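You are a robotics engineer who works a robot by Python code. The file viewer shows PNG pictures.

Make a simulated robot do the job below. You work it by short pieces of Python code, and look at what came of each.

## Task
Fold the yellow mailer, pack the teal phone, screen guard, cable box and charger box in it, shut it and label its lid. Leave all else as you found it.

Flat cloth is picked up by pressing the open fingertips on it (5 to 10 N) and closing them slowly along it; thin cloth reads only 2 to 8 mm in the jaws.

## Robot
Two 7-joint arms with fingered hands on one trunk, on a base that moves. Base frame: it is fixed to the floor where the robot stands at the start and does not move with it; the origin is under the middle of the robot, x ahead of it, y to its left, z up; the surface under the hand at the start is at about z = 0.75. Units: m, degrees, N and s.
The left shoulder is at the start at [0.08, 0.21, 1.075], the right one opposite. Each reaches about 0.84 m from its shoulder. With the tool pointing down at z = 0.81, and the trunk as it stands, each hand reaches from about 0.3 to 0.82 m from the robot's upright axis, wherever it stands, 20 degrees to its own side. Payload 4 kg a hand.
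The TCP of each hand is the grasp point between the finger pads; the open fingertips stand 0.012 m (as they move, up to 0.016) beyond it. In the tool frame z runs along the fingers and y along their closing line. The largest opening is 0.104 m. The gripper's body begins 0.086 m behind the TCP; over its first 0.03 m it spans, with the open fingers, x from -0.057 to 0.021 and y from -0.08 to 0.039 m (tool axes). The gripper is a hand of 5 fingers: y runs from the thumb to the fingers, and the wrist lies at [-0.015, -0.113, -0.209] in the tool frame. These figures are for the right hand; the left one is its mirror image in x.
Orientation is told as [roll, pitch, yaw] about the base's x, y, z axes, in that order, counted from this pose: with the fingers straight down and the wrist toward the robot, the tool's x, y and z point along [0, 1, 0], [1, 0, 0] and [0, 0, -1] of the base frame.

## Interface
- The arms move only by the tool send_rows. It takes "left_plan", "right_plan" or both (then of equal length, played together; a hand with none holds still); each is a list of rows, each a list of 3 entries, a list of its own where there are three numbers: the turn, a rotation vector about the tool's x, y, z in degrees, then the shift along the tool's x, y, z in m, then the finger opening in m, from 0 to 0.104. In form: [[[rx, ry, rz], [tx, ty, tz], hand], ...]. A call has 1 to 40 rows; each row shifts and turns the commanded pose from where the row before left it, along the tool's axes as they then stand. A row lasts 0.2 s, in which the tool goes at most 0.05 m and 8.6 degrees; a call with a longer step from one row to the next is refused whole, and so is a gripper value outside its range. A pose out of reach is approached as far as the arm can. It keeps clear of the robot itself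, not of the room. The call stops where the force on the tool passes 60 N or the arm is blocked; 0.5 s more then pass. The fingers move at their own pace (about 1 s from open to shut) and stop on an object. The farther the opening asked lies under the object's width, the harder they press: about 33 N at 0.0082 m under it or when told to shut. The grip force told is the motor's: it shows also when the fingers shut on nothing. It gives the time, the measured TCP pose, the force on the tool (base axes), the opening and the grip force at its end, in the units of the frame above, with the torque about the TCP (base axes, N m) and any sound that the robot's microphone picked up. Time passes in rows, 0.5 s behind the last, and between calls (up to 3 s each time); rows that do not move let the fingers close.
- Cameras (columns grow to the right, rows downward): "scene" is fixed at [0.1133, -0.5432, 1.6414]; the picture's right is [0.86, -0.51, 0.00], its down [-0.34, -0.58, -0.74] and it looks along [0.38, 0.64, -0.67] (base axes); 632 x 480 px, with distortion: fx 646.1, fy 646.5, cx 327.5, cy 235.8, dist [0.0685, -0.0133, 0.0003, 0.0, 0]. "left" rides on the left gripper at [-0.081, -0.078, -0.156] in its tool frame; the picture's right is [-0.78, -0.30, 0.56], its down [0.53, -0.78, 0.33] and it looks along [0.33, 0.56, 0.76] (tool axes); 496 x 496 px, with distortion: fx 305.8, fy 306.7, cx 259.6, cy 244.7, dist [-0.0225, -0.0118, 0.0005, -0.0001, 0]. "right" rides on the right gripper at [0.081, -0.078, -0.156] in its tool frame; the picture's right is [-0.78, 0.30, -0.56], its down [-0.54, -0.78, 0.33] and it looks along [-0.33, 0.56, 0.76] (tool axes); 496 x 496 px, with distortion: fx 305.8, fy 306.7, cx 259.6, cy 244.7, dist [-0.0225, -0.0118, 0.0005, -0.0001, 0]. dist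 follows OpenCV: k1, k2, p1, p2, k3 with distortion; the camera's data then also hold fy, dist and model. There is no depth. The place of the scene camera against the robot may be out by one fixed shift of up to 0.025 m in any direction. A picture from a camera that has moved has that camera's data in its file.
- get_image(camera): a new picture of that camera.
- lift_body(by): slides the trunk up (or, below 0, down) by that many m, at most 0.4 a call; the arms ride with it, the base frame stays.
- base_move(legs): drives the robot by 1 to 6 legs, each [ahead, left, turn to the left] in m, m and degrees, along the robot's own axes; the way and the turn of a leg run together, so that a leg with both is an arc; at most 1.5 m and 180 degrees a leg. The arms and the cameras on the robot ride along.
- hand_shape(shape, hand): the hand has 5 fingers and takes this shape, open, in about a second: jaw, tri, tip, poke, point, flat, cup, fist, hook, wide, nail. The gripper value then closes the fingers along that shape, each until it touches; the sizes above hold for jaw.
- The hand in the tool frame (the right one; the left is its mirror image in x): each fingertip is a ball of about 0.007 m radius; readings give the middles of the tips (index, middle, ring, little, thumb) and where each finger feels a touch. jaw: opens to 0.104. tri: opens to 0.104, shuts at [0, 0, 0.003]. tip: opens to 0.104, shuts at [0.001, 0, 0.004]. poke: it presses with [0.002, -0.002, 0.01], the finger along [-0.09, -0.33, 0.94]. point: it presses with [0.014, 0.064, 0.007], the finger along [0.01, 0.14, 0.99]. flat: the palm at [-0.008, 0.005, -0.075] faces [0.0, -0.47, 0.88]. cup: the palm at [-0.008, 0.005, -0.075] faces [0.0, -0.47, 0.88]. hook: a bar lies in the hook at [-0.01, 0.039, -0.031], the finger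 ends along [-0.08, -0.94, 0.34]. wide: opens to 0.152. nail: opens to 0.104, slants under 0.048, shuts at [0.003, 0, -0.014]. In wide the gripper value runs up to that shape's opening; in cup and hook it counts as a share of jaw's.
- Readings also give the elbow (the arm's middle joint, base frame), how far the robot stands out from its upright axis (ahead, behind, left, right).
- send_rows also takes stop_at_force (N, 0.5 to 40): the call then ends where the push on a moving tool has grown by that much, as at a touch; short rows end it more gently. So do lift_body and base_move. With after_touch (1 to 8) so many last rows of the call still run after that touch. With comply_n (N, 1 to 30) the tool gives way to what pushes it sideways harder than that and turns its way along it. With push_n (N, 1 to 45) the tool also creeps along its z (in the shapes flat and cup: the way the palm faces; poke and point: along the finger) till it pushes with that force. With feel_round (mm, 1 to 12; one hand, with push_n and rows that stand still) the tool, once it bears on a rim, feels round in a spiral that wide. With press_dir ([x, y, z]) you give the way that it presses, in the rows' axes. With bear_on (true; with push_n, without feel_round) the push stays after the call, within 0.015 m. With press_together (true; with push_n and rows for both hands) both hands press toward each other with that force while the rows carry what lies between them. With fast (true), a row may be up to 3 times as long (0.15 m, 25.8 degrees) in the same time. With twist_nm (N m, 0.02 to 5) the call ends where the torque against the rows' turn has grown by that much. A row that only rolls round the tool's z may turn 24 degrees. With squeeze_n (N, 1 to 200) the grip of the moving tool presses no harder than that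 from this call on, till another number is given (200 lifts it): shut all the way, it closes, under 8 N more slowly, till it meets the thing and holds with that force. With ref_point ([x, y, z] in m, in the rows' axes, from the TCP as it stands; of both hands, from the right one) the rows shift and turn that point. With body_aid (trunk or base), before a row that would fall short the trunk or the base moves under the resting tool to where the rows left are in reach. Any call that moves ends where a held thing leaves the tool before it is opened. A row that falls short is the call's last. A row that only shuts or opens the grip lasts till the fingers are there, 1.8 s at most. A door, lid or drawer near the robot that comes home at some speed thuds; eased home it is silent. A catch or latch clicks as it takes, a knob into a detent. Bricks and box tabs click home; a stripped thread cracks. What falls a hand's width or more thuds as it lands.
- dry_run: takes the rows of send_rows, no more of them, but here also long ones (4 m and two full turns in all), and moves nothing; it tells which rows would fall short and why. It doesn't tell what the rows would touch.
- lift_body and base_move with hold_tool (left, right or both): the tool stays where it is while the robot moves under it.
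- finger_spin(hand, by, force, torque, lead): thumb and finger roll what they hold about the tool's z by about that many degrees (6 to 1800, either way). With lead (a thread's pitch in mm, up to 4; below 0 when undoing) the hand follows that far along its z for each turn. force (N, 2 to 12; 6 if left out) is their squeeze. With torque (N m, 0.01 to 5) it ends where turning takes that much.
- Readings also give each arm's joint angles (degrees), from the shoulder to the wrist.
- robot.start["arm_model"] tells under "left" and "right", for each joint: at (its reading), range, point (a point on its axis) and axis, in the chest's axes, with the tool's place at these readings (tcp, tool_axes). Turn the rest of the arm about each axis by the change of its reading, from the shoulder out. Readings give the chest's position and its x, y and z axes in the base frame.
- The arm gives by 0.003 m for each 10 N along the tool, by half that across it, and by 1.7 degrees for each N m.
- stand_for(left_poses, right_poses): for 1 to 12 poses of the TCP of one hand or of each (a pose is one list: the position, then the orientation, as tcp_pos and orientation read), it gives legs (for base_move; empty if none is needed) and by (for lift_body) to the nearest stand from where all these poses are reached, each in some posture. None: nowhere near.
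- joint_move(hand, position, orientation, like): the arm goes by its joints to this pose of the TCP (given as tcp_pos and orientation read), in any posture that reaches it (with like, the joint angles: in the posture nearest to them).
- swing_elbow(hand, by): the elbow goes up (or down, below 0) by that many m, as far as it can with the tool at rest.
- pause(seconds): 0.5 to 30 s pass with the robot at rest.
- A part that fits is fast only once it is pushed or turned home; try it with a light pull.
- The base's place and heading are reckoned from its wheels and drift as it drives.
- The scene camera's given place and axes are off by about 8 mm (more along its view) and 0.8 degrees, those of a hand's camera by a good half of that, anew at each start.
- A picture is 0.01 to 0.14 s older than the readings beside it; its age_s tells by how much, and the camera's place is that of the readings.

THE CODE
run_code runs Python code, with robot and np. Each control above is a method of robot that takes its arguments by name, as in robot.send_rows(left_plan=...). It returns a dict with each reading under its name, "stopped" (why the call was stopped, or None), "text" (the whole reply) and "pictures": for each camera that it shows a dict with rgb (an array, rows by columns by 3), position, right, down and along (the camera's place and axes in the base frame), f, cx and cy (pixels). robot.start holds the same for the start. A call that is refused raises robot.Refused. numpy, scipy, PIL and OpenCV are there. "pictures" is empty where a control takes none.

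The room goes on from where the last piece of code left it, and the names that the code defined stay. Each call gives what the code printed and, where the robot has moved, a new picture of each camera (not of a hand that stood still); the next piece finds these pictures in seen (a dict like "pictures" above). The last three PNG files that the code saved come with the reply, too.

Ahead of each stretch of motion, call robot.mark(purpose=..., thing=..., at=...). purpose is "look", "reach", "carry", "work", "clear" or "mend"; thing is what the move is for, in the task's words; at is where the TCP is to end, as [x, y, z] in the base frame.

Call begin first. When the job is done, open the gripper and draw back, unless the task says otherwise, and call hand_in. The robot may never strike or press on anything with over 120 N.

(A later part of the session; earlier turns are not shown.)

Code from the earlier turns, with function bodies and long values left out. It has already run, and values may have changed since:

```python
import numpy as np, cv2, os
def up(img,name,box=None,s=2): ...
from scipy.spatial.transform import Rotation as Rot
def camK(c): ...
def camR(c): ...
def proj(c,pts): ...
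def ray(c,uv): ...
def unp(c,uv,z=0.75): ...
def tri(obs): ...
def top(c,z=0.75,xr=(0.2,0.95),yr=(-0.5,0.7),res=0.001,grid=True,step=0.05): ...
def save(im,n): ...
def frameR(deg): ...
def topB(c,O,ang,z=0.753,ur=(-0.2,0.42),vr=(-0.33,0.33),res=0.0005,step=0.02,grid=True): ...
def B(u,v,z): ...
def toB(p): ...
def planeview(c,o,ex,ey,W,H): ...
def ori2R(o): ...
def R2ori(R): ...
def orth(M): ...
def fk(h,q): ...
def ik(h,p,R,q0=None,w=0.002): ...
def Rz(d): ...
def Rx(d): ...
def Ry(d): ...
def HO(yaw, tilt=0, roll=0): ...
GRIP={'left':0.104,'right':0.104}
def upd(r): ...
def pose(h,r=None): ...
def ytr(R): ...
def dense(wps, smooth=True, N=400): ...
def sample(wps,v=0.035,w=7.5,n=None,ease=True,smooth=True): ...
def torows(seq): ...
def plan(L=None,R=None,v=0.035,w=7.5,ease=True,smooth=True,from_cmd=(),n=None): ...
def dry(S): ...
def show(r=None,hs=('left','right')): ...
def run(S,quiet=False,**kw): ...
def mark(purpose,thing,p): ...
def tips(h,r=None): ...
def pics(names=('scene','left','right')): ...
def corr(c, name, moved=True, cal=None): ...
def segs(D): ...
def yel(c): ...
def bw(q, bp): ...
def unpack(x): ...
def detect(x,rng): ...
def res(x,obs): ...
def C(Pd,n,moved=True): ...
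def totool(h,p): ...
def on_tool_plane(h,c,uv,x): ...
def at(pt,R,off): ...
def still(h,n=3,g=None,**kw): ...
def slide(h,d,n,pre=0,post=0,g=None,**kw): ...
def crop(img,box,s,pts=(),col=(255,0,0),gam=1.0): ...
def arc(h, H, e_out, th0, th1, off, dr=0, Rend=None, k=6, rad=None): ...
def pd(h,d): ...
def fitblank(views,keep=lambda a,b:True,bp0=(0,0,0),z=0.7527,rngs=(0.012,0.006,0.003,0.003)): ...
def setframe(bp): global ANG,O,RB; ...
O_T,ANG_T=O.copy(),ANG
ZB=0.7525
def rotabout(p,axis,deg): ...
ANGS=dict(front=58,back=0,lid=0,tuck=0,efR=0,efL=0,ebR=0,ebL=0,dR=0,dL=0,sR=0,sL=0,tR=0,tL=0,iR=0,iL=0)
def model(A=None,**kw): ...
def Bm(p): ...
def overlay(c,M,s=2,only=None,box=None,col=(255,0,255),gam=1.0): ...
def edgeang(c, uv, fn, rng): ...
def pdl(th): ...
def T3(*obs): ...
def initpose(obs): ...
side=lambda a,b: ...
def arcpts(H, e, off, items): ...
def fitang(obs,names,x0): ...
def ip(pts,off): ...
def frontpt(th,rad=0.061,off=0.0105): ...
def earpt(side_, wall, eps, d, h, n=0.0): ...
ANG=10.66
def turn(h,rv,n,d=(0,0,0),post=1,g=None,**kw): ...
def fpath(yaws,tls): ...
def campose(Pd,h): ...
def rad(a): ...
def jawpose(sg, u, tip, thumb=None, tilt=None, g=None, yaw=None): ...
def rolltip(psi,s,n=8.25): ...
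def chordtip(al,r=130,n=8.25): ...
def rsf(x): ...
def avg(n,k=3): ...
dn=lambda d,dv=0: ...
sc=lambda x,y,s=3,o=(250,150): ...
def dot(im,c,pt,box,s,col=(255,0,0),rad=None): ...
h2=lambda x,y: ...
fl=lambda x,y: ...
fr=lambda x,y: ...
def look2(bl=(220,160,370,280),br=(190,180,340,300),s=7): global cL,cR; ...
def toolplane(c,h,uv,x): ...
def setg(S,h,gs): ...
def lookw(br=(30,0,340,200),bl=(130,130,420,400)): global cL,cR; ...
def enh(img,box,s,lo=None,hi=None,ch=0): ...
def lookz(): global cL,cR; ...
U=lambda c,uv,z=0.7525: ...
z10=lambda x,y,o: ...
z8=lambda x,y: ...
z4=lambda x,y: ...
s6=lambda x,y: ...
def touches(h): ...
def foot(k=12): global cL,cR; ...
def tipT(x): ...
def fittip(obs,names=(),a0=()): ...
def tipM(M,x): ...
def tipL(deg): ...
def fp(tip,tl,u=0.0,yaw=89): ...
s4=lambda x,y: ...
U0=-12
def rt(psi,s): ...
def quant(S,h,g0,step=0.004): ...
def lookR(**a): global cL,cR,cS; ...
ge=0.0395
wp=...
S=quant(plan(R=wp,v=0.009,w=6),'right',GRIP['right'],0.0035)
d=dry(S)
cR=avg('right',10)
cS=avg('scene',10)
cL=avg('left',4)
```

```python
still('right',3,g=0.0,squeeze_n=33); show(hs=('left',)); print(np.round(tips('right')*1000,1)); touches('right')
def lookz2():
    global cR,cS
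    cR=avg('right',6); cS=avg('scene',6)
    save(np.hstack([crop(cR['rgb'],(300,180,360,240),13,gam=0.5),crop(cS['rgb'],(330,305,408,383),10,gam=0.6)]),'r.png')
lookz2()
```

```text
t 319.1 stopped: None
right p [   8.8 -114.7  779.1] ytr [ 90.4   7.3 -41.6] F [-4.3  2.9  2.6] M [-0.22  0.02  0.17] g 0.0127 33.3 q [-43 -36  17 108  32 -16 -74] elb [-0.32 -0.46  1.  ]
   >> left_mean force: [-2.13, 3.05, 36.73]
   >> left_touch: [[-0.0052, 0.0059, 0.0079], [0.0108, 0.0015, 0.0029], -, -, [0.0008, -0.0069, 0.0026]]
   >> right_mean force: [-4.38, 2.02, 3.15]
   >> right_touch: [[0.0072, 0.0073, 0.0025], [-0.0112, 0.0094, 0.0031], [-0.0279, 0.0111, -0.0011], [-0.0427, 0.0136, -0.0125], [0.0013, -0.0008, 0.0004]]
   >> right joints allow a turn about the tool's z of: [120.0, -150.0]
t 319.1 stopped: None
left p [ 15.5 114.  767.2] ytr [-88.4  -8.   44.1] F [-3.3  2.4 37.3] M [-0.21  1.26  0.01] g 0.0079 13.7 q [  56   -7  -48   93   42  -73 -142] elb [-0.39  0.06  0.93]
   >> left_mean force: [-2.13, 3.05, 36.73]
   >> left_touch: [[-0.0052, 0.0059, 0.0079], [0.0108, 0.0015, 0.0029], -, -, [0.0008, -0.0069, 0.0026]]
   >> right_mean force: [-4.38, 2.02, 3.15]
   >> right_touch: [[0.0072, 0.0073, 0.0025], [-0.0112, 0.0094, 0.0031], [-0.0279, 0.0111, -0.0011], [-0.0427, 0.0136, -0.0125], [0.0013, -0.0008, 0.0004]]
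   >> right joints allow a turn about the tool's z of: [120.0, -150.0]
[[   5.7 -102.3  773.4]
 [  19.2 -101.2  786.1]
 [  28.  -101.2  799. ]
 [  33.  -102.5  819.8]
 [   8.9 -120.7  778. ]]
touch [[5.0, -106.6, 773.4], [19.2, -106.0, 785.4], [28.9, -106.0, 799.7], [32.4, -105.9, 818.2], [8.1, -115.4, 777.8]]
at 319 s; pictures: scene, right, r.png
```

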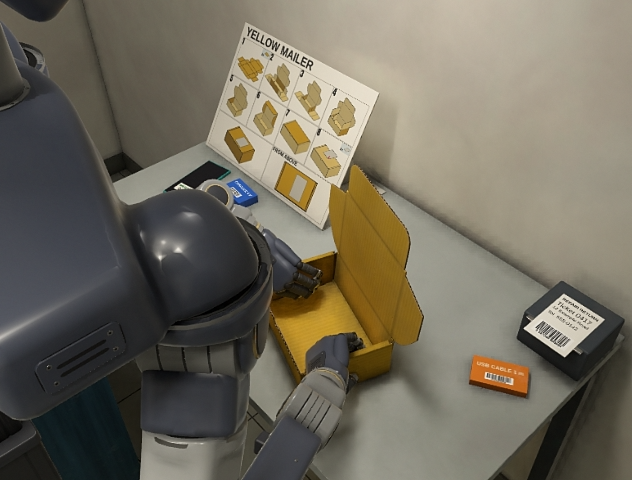

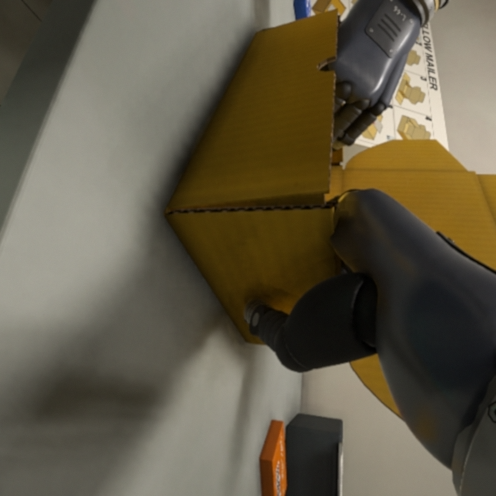

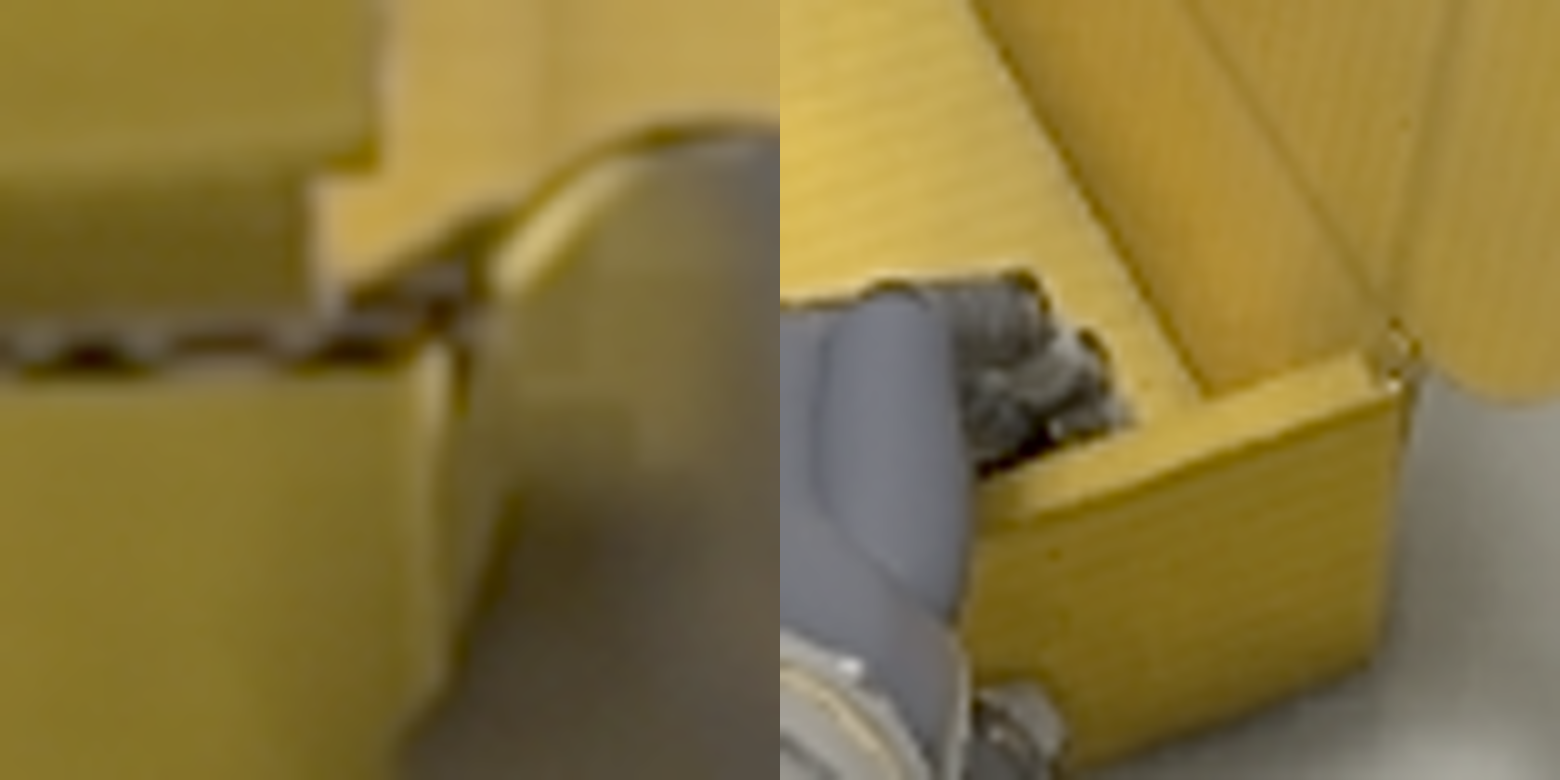

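```python
mark('work','yellow mailer: press the right tabs home',(0.009,-0.112,0.769))
slide('right',(0,0.0025,0),2,post=6,g=0.0,push_n=45,press=(0,0,-1),squeeze_n=14); show(hs=('left',)); print(np.round(tips('right')*1000,1)); touches('right'); lookz2()
```

```text
t 320.9 stopped: None
right p [   9.1 -109.8  769.7] ytr [ 89.3   9.  -40.2] F [-8.6 -5.1 42.9] M [-0.16  1.62 -0.2 ] g 0.0128 13.7 q [-44 -35  17 106  33 -15 -73] elb [-0.31 -0.45  0.99]
   >> left_mean force: [0.91, 3.73, 36.17]
   >> left_touch: [[-0.0057, 0.0062, 0.0079], [0.0111, 0.0022, 0.003], -, -, [0.0005, -0.0073, 0.0016]]
   >> right_mean force: [-8.65, -4.83, 37.58]
   >> right_touch: [[0.0049, 0.0036, 0.0026], [-0.0115, 0.0051, 0.0024], -, [-0.0438, 0.0109, -0.013], [-0.0037, -0.0049, 0.0018]]
   >> right joints allow a turn about the tool's z of: [170.0, -150.0]
   >> heard: click, click
t 320.9 stopped: None
left p [ 15.4 114.2 767.2] ytr [-88.4  -8.1  44.1] F [ 1.3  4.  36.9] M [-0.21  1.35  0.01] g 0.0079 14.7 q [  56   -6  -48   93   43  -73 -141] elb [-0.38  0.07  0.93]
   >> left_mean force: [0.91, 3.73, 36.17]
   >> left_touch: [[-0.0057, 0.0062, 0.0079], [0.0111, 0.0022, 0.003], -, -, [0.0005, -0.0073, 0.0016]]
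   >> right_mean force: [-8.65, -4.83, 37.58]
   >> right_touch: [[0.0049, 0.0036, 0.0026], [-0.0115, 0.0051, 0.0024], -, [-0.0438, 0.0109, -0.013], [-0.0037, -0.0049, 0.0018]]
   >> right joints allow a turn about the tool's z of: [170.0, -150.0]
   >> heard: click, click
[[   7.4 -100.1  765.1]
 [  19.9 -100.2  776.1]
 [  29.   -97.4  789.7]
 [  34.9 -100.3  808.7]
 [  12.6 -120.3  770.2]]
touch [[7.1, -105.5, 765.2], [19.5, -105.8, 776.0], None, [34.3, -105.4, 809.1], [13.1, -114.9, 769.9]]
at 321 s; pictures: scene, right, r.png
```

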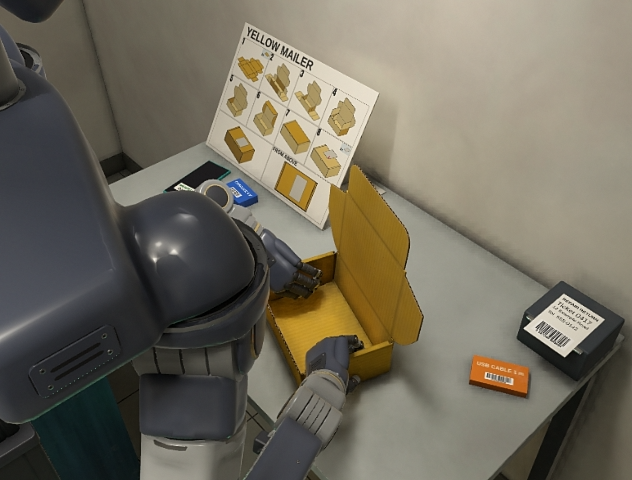

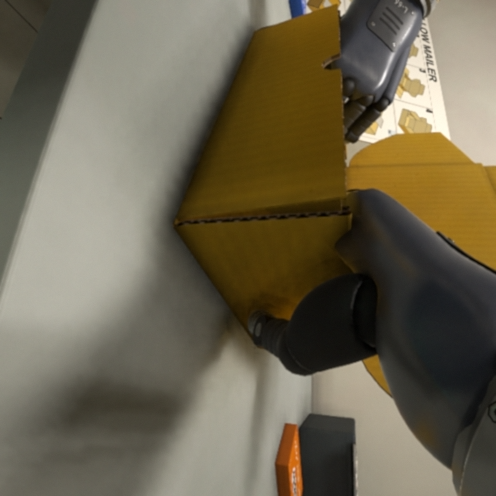

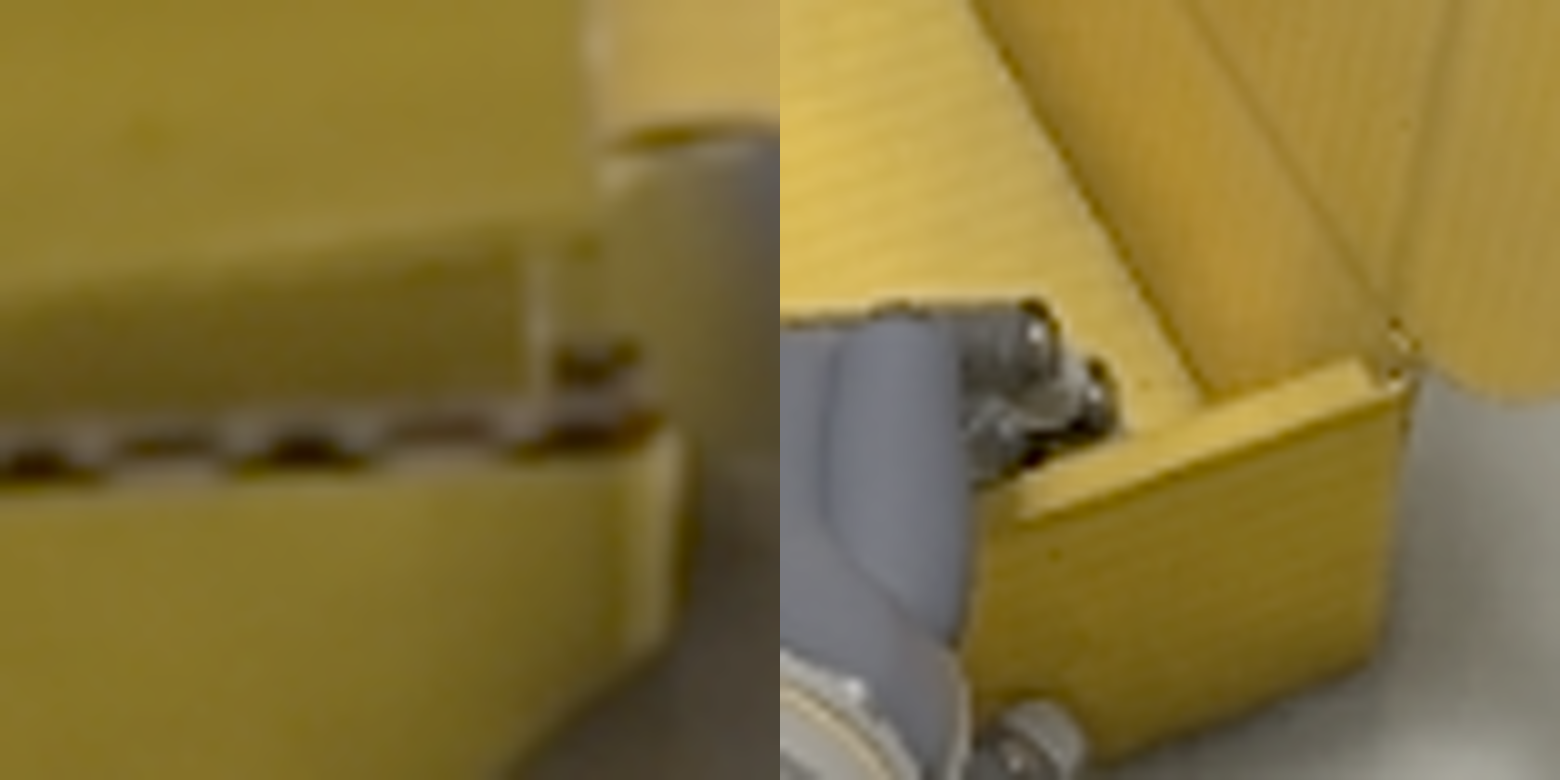

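```python
cS=avg('scene',10)
def TT(u,v,z=0.0): return np.array([O_T[0],O_T[1],0])+frameR(ANG_T)@np.array([u,v,z])
im=crop(cS['rgb'],(200,130,520,460),3)
for (du,dv),col in (((0,0),(255,0,0)),((0.01,-0.04),(0,255,0))):
    pts=np.array([TT(du+a,dv+b,0.825) for a,b in ((-.08,-.118),(.08,-.118),(.08,.118),(-.08,.118))]); uv=((proj(cS,pts)+.5-(200,130))*3).astype(np.int32)
    cv2.polylines(im,[uv],True,col,1)
save(im,'s.png'); save(crop(cS['rgb'],(200,15,390,235),6),'card.png')
```

```text
at 321 s; pictures: s.png, card.png
```

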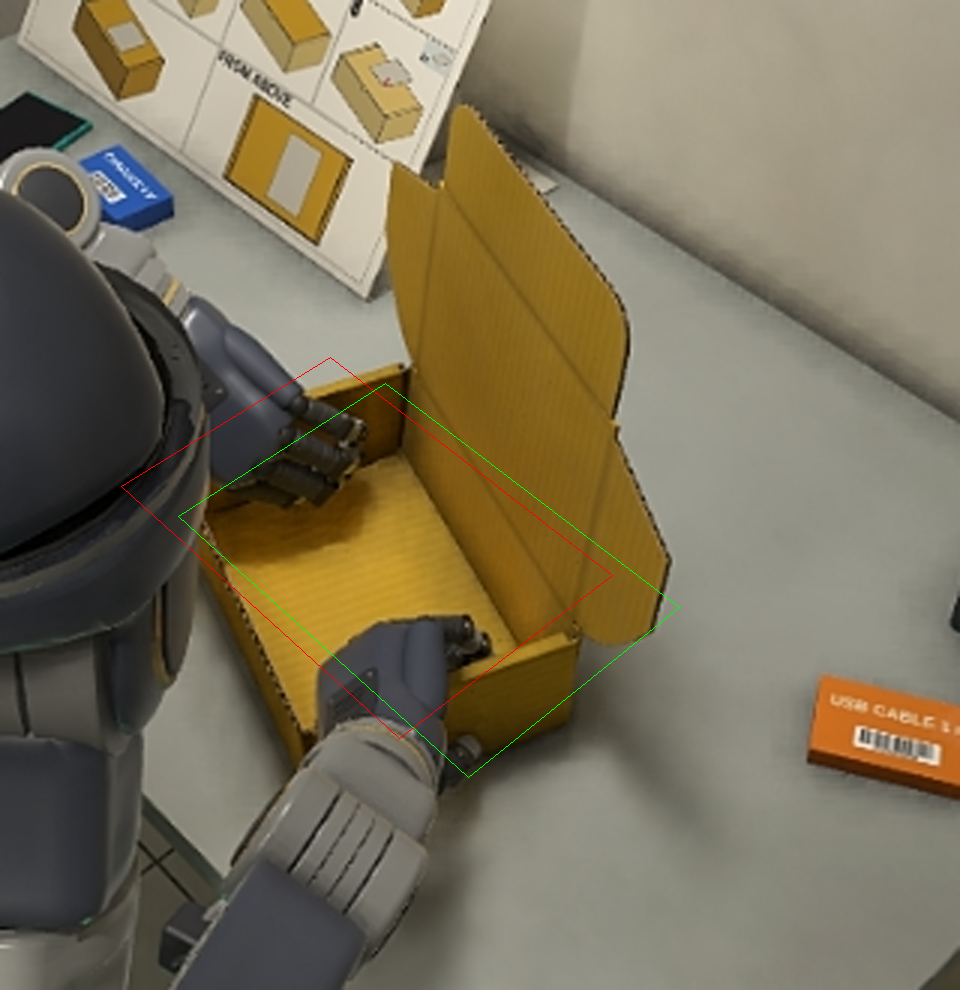

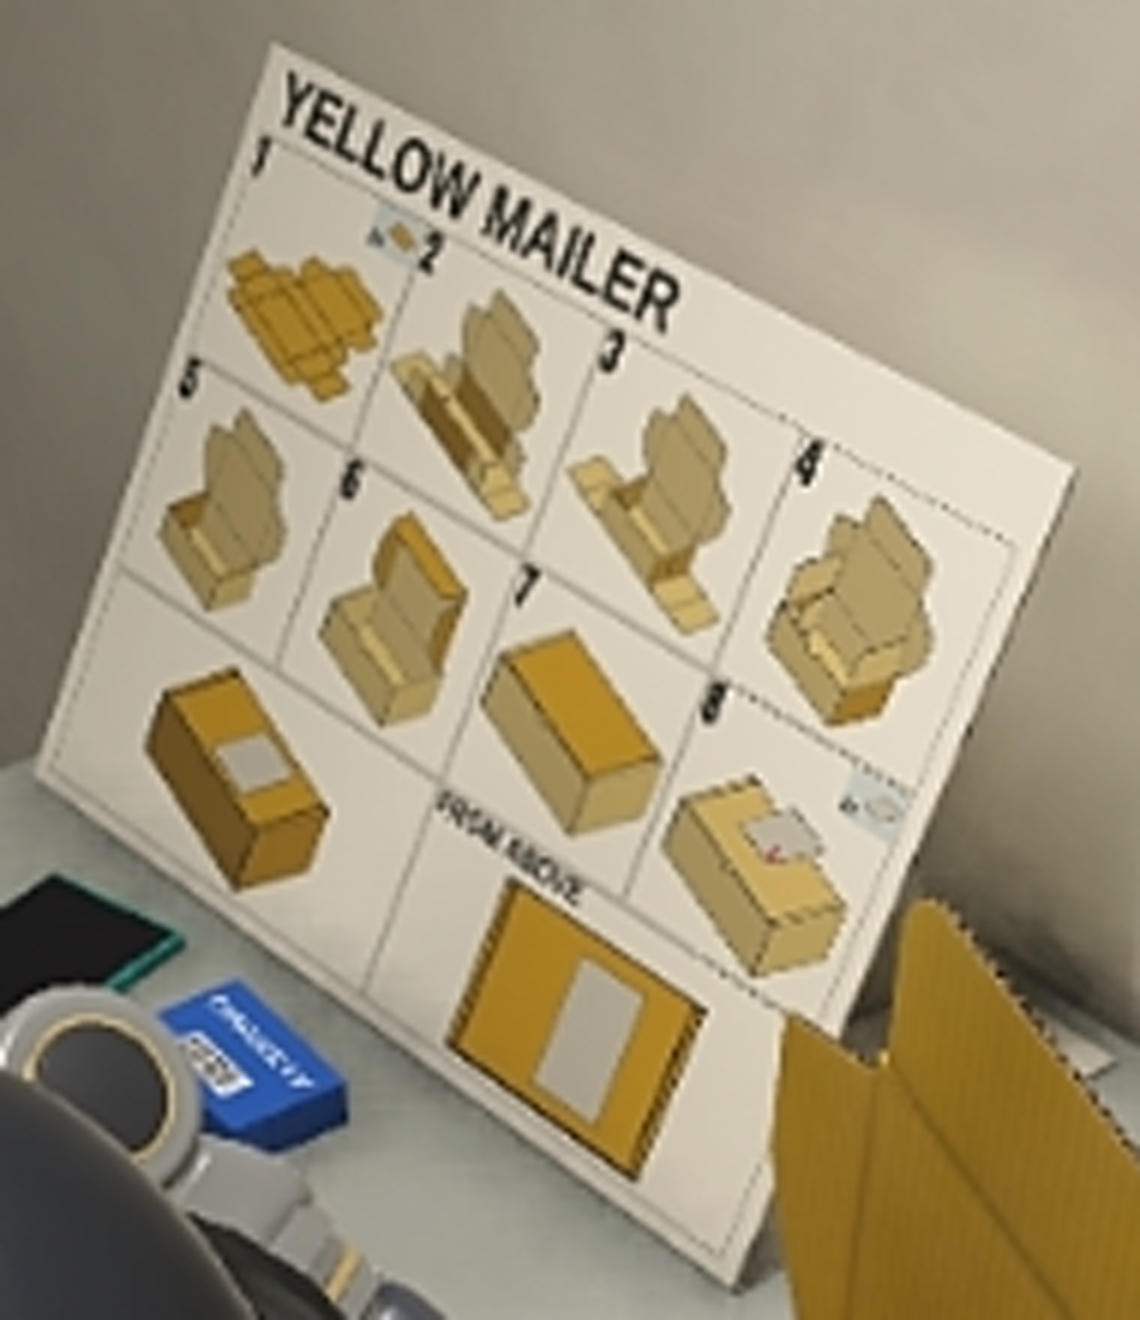

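```python
Ot=TT(0.005,-0.035); dt=toB(Ot); dt[2]=0; dang=17.0
def moved(h,f,dz):
    p,R=pose(h); Rz_=Rot.from_euler('z',dang*f,degrees=True).as_matrix(); return (Rz_@p+dt*f+[0,0,dz],Rz_@R,0.0)
fs=[0,0,0,0.1,0.3,0.55,0.78,0.94,1.0]; dz=[0,0.6,1,1,1,1,1,1,1]
S={'left':[moved('left',f,0.017*k) for f,k in zip(fs,dz)],'right':[moved('right',f,0.020*k) for f,k in zip(fs,dz)]}
d=dry(S)
if 'every row is in reach' in d['text']:
    mark('mend','yellow mailer: set it square',S['right'][-1][0])
    run(S)
    O=Ot[:2].copy(); ANG=ANG+dang; RB=frameR(ANG); show()
    touches('left'); touches('right')
    cS=avg('scene',4); cR=avg('right',2); cL=avg('left',2)
    ANGS.update(efR=90,ebR=90,sR=90,tR=88,iR=92)
    save(overlay(cS,model(),3,box=(230,130,520,430),only=['base','front','back','sR','tR','tL','lid','d','tuck']),'s.png')
```

```text
8 rows; every row is in reach
left fingertips at the last pose, as now bent (base frame): [[0.482, 0.162, 0.763], [0.492, 0.162, 0.774], [0.502, 0.159, 0.787], [0.506, 0.156, 0.805], [0.481, 0.181, 0.77]]
right fingertips at the last pose, as now bent (base frame): [[0.51, -0.043, 0.766], [0.523, -0.041, 0.778], [0.532, -0.037, 0.792], [0.536, -0.037, 0.81], [0.52, -0.062, 0.772]]
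t 323.0 stopped: None
left p [  1.   82.3 769.6] ytr [-71.5  -8.   44.3] F [0.7 3.8 0.9] M [-0.07  0.21  0.1 ] g 0.0081 14.2 q [  56  -27  -45  102   28  -59 -137] elb [-0.41 -0.03  0.96]
right p [  63.6 -133.8  771.9] ytr [106.7   7.2 -40.9] F [-2.4 -0.9  6.5] M [-0.21  0.34 -0.05] g 0.0105 13.6 q [-105  -64   38   98   63    9  -65] elb [-0.08 -0.53  1.11]
   >> left_touch: [[-0.0061, 0.0035, 0.0045], [0.0115, 0.0036, 0.0027], -, -, [-0.0002, -0.0056, 0.0018]]
   >> right_touch: [[0.0047, 0.0051, 0.0026], [-0.0106, 0.0056, 0.0032], -, [-0.0432, 0.011, -0.0127], [-0.0025, -0.0043, 0.0023]]
   >> left joints allow a turn about the tool's z of: [220.0, 0.0]
   >> right joints allow a turn about the tool's z of: [230.0, 0.0]
t 323.0 stopped: None
left p [ 16.3 111.8 769.6] ytr [-88.5  -8.   44.3] F [1.8 3.4 0.9] M [-0.    0.22  0.1 ] g 0.0081 14.2 q [  56  -27  -45  102   28  -59 -137] elb [-0.41  0.12  0.96]
right p [  13.  -113.1  771.9] ytr [ 89.7   7.2 -40.9] F [-2.6 -0.2  6.5] M [-0.1   0.38 -0.05] g 0.0105 13.6 q [-105  -64   38   98   63    9  -65] elb [-0.24 -0.45  1.11]
   >> left_touch: [[-0.0061, 0.0035, 0.0045], [0.0115, 0.0036, 0.0027], -, -, [-0.0002, -0.0056, 0.0018]]
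   >> right_touch: [[0.0047, 0.0051, 0.0026], [-0.0106, 0.0056, 0.0032], -, [-0.0432, 0.011, -0.0127], [-0.0025, -0.0043, 0.0023]]
   >> left joints allow a turn about the tool's z of: [220.0, 0.0]
   >> right joints allow a turn about the tool's z of: [230.0, 0.0]
touch [[15.2, 109.4, 761.7], [26.5, 107.7, 775.1], None, None, [17.3, 117.6, 769.0]]
touch [[11.2, -107.4, 767.5], [23.1, -108.2, 777.1], None, [37.4, -107.1, 810.9], [16.4, -117.4, 771.3]]
at 323 s; pictures: scene, right, left, s.png
```

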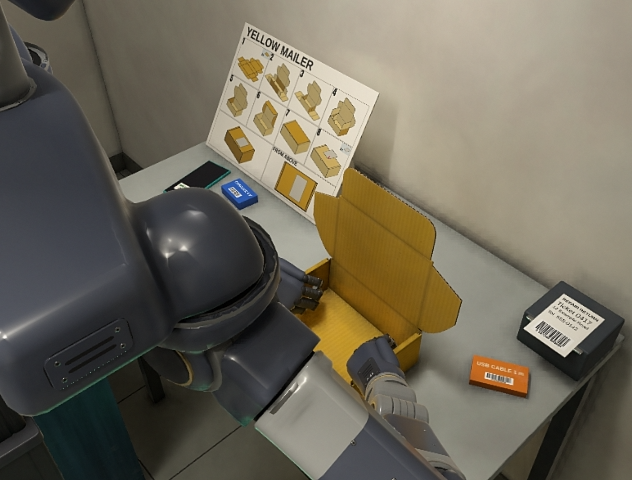

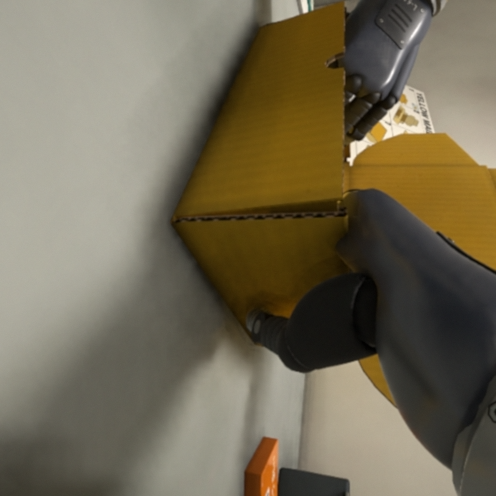

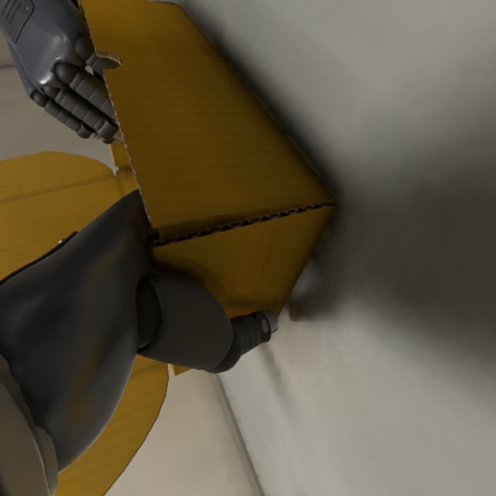

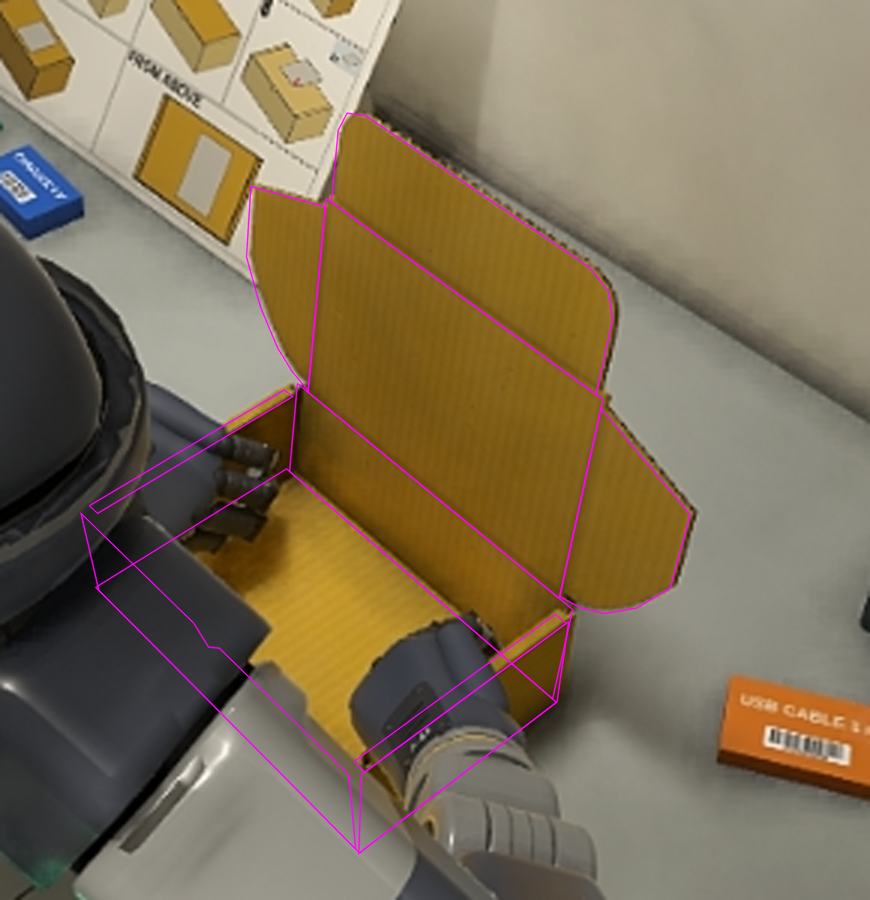

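```python
mark('work','yellow mailer: hold it down',pose('right')[0])
still('right',3,g=0.0,push_n=30,bear_on=True,press_dir=pd('right',(0,0,-1)))
IJL=np.array([-0.006,0.059,0.003]); IJR=np.array([0.006,0.059,0.003])
def lidframe(back=None,lid=None):
    b=np.radians(ANGS['back'] if back is None else back); a=b+np.radians(ANGS['lid'] if lid is None else lid)
    Hh=np.array([0.0745+0.074*np.cos(b),0,ZB+0.074*np.sin(b)])
    return Hh,np.array([np.cos(a),0,np.sin(a)]),np.array([-np.sin(a),0,np.cos(a)])
def dustpt(sg,phi,d,h,n=0.0085,back=None,lid=None):
    Hh,al,nin=lidframe(back,lid); f=np.radians(phi); vv=np.array([0,sg,0.])
    return Hh+al*h+vv*0.105+d*(np.cos(f)*vv+np.sin(f)*nin)+n*(np.sin(f)*vv-np.cos(f)*nin)
ANGS['lid']=0; print(ANGS)
R0_=HO(0,0,0)
wp=[(np.array([2,113,800])/1000,HO(-86,-5,40),0.05),(np.array([-10,128,860])/1000,HO(-70,0,24),0.075),(np.array([10,208,912])/1000,HO(-24,0,6),0.104),(at(dustpt(1,0,0.088,0.095,0.016),R0_,IJL),R0_,0.104)]
GRIP['left']=0.035
S=quant(plan(L=wp,v=0.035),'left',0.0); print(np.round([s[2] for s in S['left']],3)); d=dry(S)
if 'every row is in reach' in d['text']:
    mark('reach','yellow mailer: left lid flap',wp[-1][0])
    run(S); show(hs=('right',)); print(np.round(tips('left')*1000,1))
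    cS=avg('scene',4); cL=avg('left',3)
    save(overlay(cS,model(),3,box=(230,100,520,430),only=['base','front','back','sR','tR','tL','lid','d','tuck']),'s.png')
    save(overlay(cL,model(),2,only=['base','front','back','sL','tL','lid','d','tuck']),'l.png')
```

```text
t 323.7 stopped: None
right p [  13.3 -110.4  770.8] ytr [ 89.4   7.9 -40.6] F [-2.1 -4.7 28.4] M [-0.11  1.12 -0.06] g 0.0113 13.6 q [-106  -64   37   97   63   10  -64] elb [-0.23 -0.45  1.11]
   >> left_mean force: [1.3, 3.29, 0.05]
   >> left_touch: [[-0.006, 0.0038, 0.0044], [0.0111, 0.0032, 0.0031], -, -, [0.0004, -0.0064, 0.0023]]
   >> right_mean force: [-1.76, -2.82, 18.91]
   >> right_still pressing with: 30
   >> right_touch: [[0.0048, 0.0039, 0.0028], [-0.012, 0.0062, 0.0019], -, [-0.0447, 0.011, -0.0132], [-0.0034, -0.0051, 0.0025]]
   >> right joints allow a turn about the tool's z of: [230.0, 0.0]
{'front': 85, 'back': 85, 'lid': 0, 'tuck': 0, 'efR': 90, 'efL': 90, 'ebR': 90, 'ebL': 92, 'dR': 0, 'dL': 0, 'sR': 90, 'sL': 90, 'tR': 88, 'tL': 88, 'iR': 92, 'iL': 92}
[0.035 0.042 0.054 0.062 0.07  0.077 0.081 0.085 0.09  0.094 0.099 0.103
 0.103 0.103 0.103 0.103]
15 rows; every row is in reach
left fingertips at the last pose, as now bent (base frame): [[0.504, 0.256, 0.918], [0.501, 0.272, 0.92], [0.501, 0.288, 0.923], [0.5, 0.303, 0.934], [0.484, 0.257, 0.92]]
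t 328.5 stopped: None
left p [ 45.4 196.4 920.7] ytr [-0.5  0.4  0.3] F [-0.4 -0.1  0.2] M [ 0.01 -0.    0.02] g 0.0986 0.1 q [105 -50 -88 119 -28 -78 -41] elb [-0.27  0.01  1.04]
   >> right_still pressing with: 30
   >> right_touch: [[0.0048, 0.0043, 0.0022], [-0.0126, 0.0059, 0.0026], -, [-0.0447, 0.011, -0.012], [-0.0026, -0.0037, 0.0021]]
   >> left joints allow a turn about the tool's z of: [0.0, -80.0]
t 328.5 stopped: None
right p [  12.7 -109.5  770.2] ytr [ 89.4   7.8 -40.2] F [-0.9 -2.3 30.4] M [-0.2   1.2  -0.14] g 0.0117 14.1 q [-106  -64   37   97   63   10  -64] elb [-0.23 -0.45  1.11]
   >> right_still pressing with: 30
   >> right_touch: [[0.0048, 0.0043, 0.0022], [-0.0126, 0.0059, 0.0026], -, [-0.0447, 0.011, -0.012], [-0.0026, -0.0037, 0.0021]]
   >> left joints allow a turn about the tool's z of: [0.0, -80.0]
[[102.9 189.8 918. ]
 [103.2 206.6 916.6]
 [105.1 224.  920.7]
 [ 99.8 237.2 937.3]
 [-14.  196.9 917.7]]
at 328 s; pictures: scene, left, s.png, l.png
```

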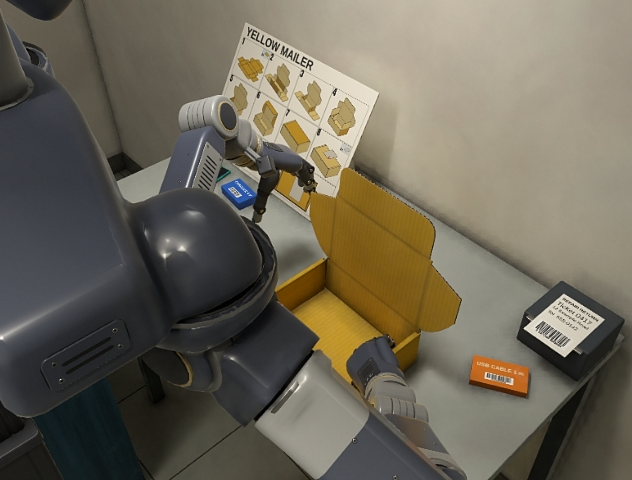

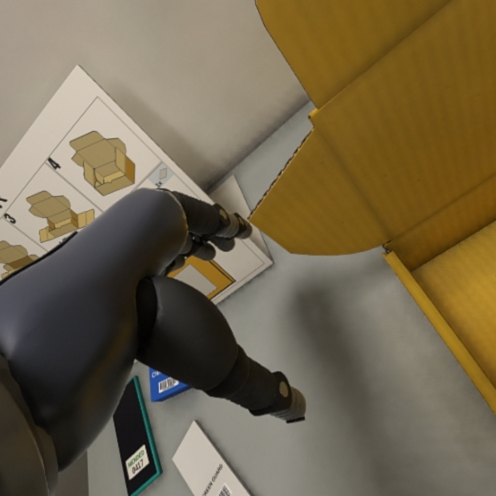

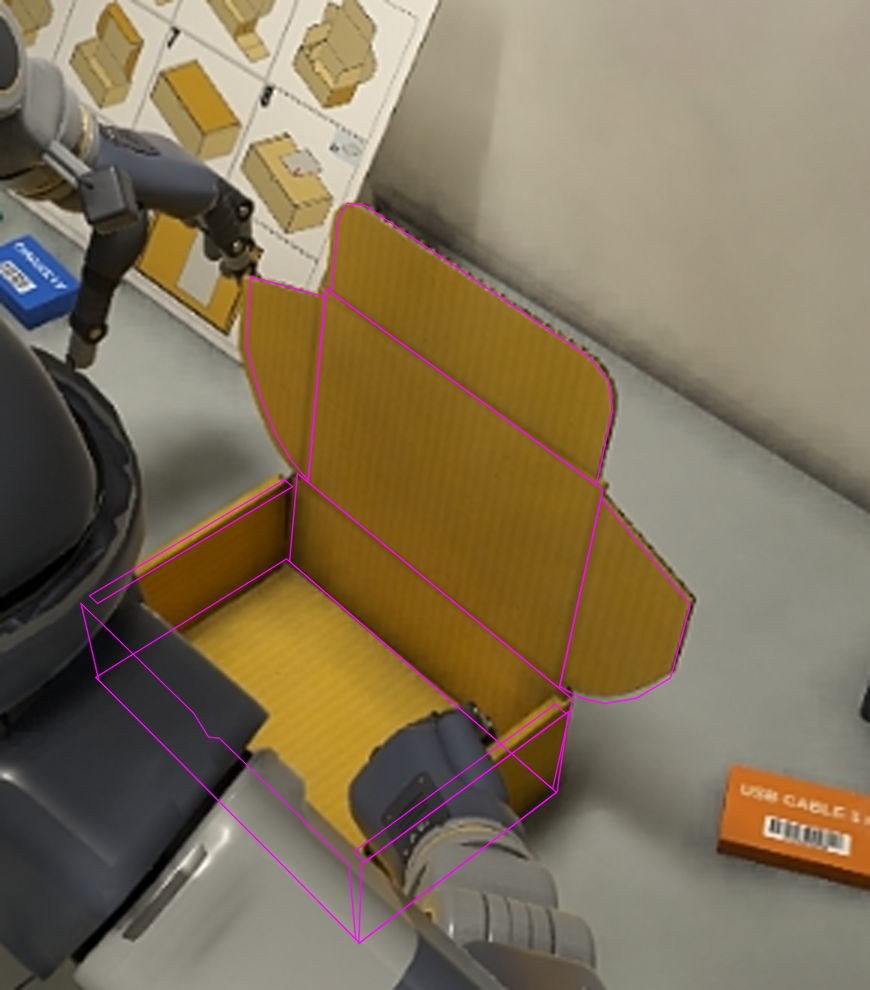

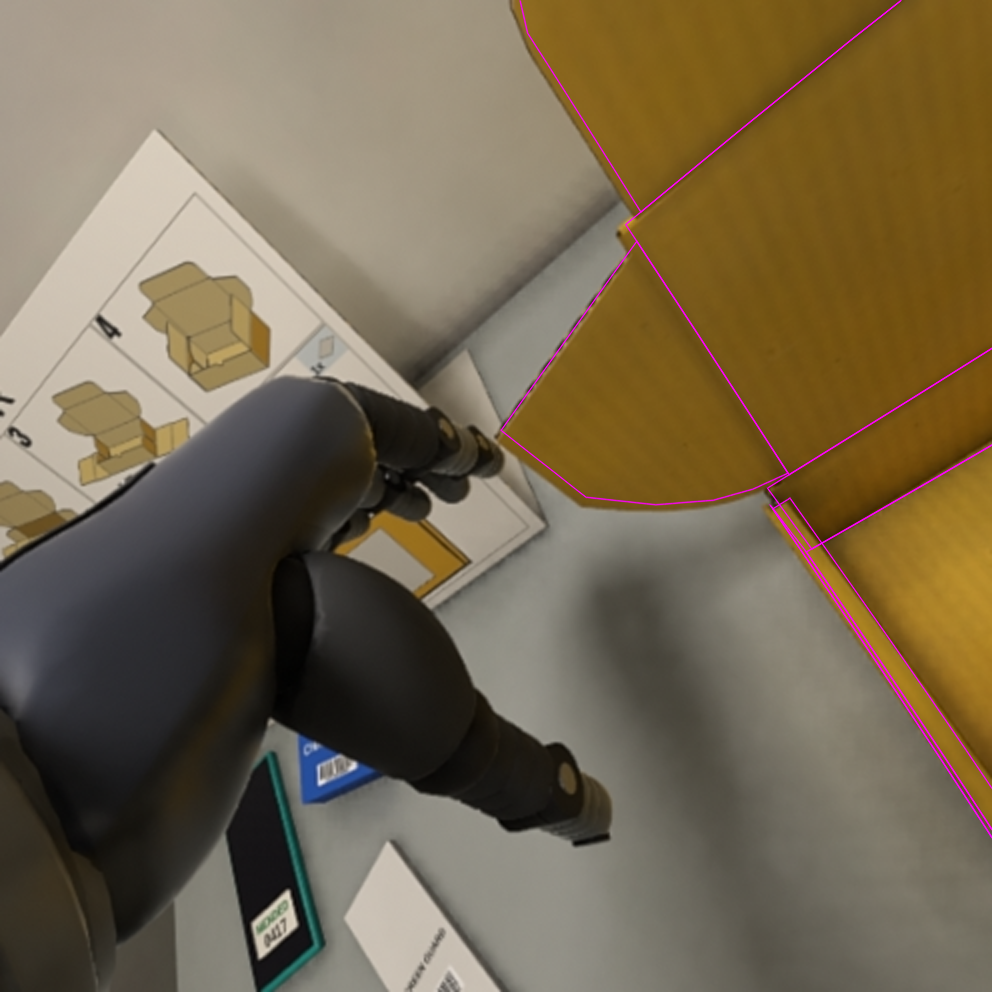

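```python
cL_items=cL
pts=[]
for phi,d_,n_,yaw in [(0,0.060,0.0135,0),(5,0.050,0.0085,-1),(28,0.049,0.0085,-4),(52,0.049,0.0085,-8),(76,0.049,0.009,-12),(100,0.049,0.009,-15)]:
    q=dustpt(1,phi,d_,0.092,n_)*1000+[0,1.5,0]; pts.append((q[0],q[1],q[2],HO(yaw,0,0)))
S=plan(L=ip(pts,IJL),v=0.016); S['left']+=[S['left'][-1]]*3; setg(S,'left',lambda i:GRIP['left']); d=dry(S)
if 'every row is in reach' in d['text']:
    mark('work','yellow mailer: left lid flap',S['left'][-1][0])
    r=run(S); show(hs=('right',)); print(np.round(tips('left')*1000,1)); touches('left'); print('mean F',np.round(np.array(r['left_mean force'])@RB,2))
    cS=avg('scene',4); cL=avg('left',3)
    save(overlay(cS,model(dL=100),3,box=(230,100,520,430),only=['base','front','back','sR','tR','tL','lid','d','tuck']),'s.png')
    save(overlay(cL,model(dL=100),2,only=['base','front','back','sL','tL','lid','d','tuck']),'l.png')
```

```text
11 rows; every row is in reach
left fingertips at the last pose, as now bent (base frame): [[0.503, 0.17, 0.924], [0.505, 0.187, 0.923], [0.507, 0.204, 0.926], [0.503, 0.219, 0.944], [0.387, 0.187, 0.925]]
t 331.2 stopped: None
left p [-17.6 129.5 928.1] ytr [-15.1  -0.   -0.2] F [-0.5  2.4 -0.1] M [0.   0.02 0.06] g 0.0989 0.0 q [ 86 -48 -82 128 -25 -83 -44] elb [-0.35  0.01  1.03]
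   >> left_mean force: [-0.66, 1.56, 0.26]
   >> left_touch: [[-0.0137, 0.059, 0.0025], -, -, -, -]
   >> right_mean force: [0.49, -7.81, 29.3]
   >> right_still pressing with: 30
   >> right_touch: [[0.0062, 0.0053, 0.0041], [-0.0107, 0.005, 0.0029], -, -, [-0.0032, -0.0051, 0.0005]]
   >> left joints allow a turn about the tool's z of: [30.0, -140.0]
t 331.2 stopped: None
right p [  13.4 -113.   767.8] ytr [ 89.5   7.9 -40.2] F [-0.4 -8.8 30.1] M [-0.03  1.11  0.08] g 0.0118 14.3 q [-107  -64   37   97   63   10  -63] elb [-0.23 -0.45  1.11]
   >> left_mean force: [-0.66, 1.56, 0.26]
   >> left_touch: [[-0.0137, 0.059, 0.0025], -, -, -, -]
   >> right_mean force: [0.49, -7.81, 29.3]
   >> right_still pressing with: 30
   >> right_touch: [[0.0062, 0.0053, 0.0041], [-0.0107, 0.005, 0.0029], -, -, [-0.0032, -0.0051, 0.0005]]
   >> left joints allow a turn about the tool's z of: [30.0, -140.0]
[[ 38.4 107.  925.9]
 [ 40.9 124.8 923.5]
 [ 47.2 141.2 927.4]
 [ 45.5 155.4 944. ]
 [-75.  145.  925.5]]
touch [[35.8, 100.9, 925.6], None, None, None, None]
mean F [-0.38  1.65  0.26]
at 331 s; pictures: scene, left, s.png, l.png
```

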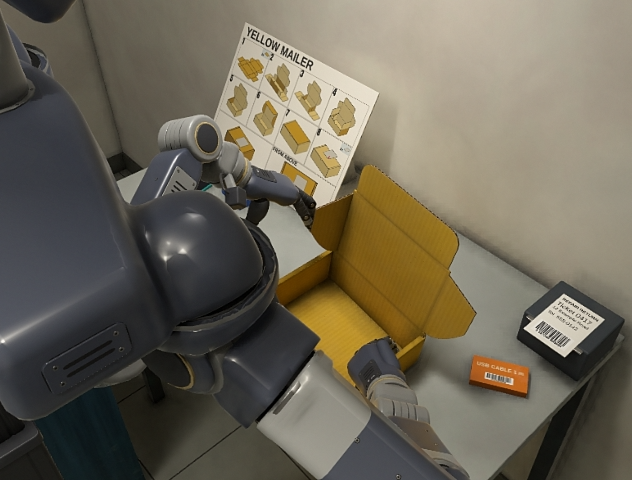

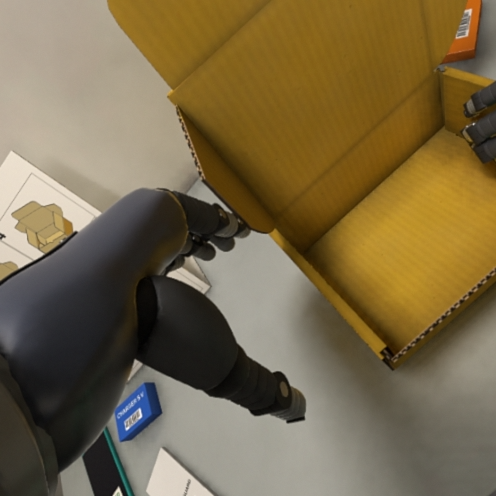

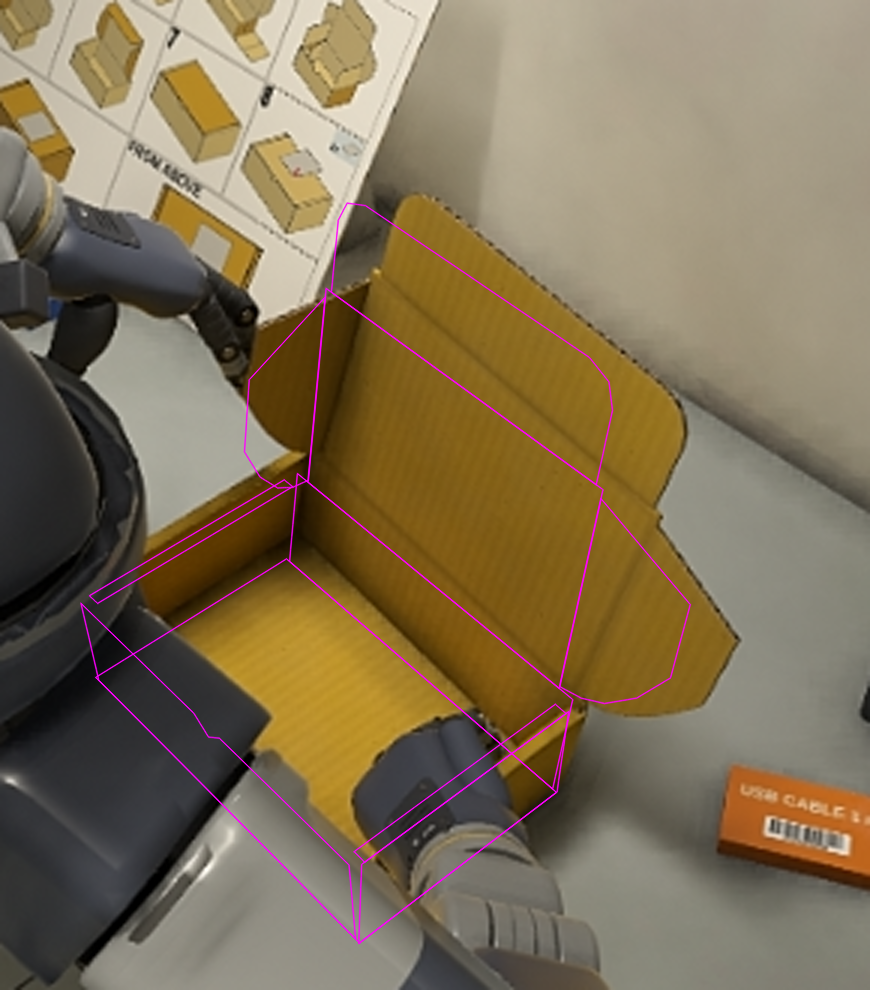

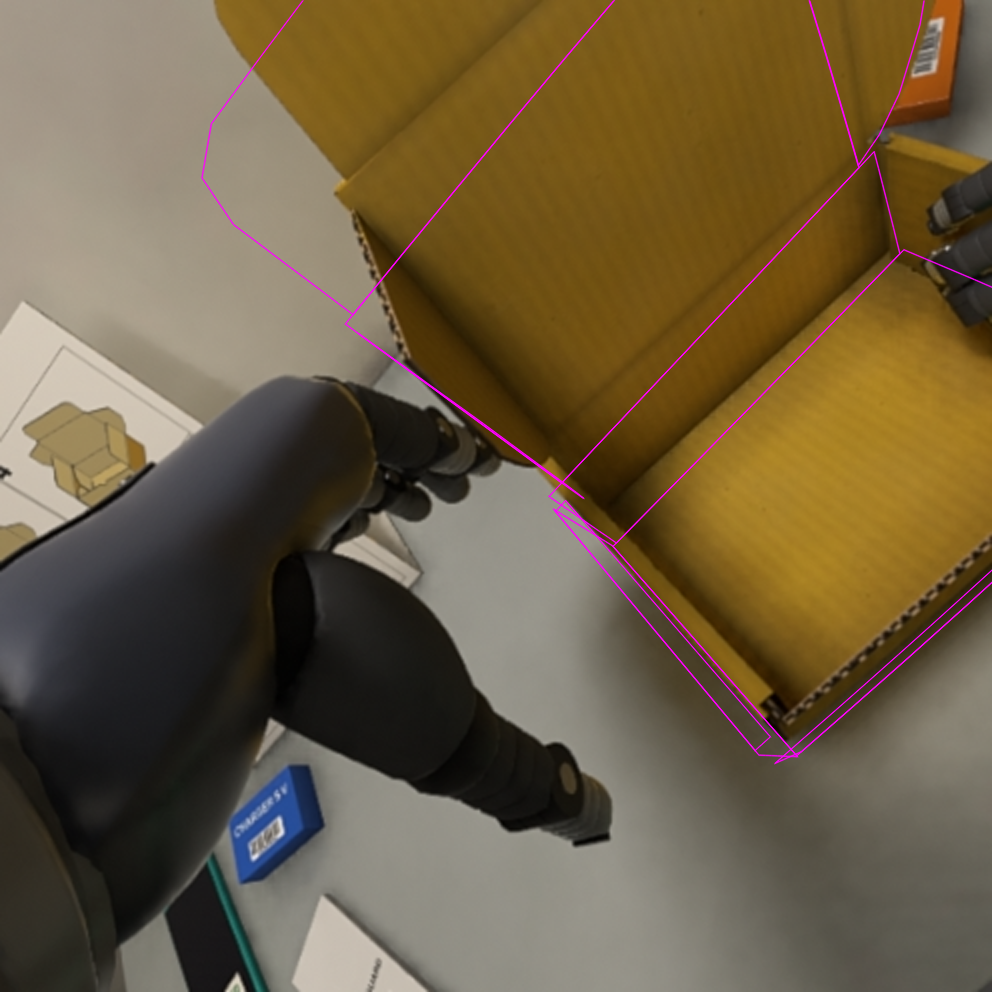

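```python
def tipT(x):
    sg=1 if x[3]>=0 else -1
    Rt=Rot.from_euler('x',-x[3],degrees=True).as_matrix(); P0=np.array([0,sg*0.119,0.75]); Ry_=Rot.from_euler('z',x[2],degrees=True).as_matrix()
    return lambda q:((np.atleast_2d(q)-P0)@Rt.T+P0)@Ry_.T+np.array([x[0],x[1],0])
s3=lambda x,y:(x/3+230-0.33,y/3+100-0.33)
obs=[(cS,'lid',2,s3(375,272)),(cS,'lid',3,s3(660,517)),(cS,'dR',5,s3(740,640)),(cS,'dL',5,s3(258,325)),(cS,'back',3,s3(585,705)),(cL,'lid',2,h2(338,190)),(cL,'dL',5,h2(405,362)),(cL,'front',2,h2(790,724)),(cL,'back',3,h2(880,136)),(cL,'dL',6,h2(355,212))]
x=fittip(obs,['dL','lid'],[80,0]); xt=x
save(overlay(cL,tipM(model(dL=x[4],lid=x[5]),x),2,only=['base','front','back','sL','tL','lid','d','tuck']),'l.png')
```

```text
shift [ 2.4 -2.7] yaw,tip [ 1.14 -7.93] {'dL': np.float64(71.3), 'lid': np.float64(-1.5)} [-0.9  0.1  0.4 -0.5  0.5 -0.5 -0.7  1.1  2.9  0.7 -0.4  1.3  0.2  0.6
 -0.6  1.9  1.1 -3.2 -2.5 -2.3]
at 331 s; pictures: l.png
```

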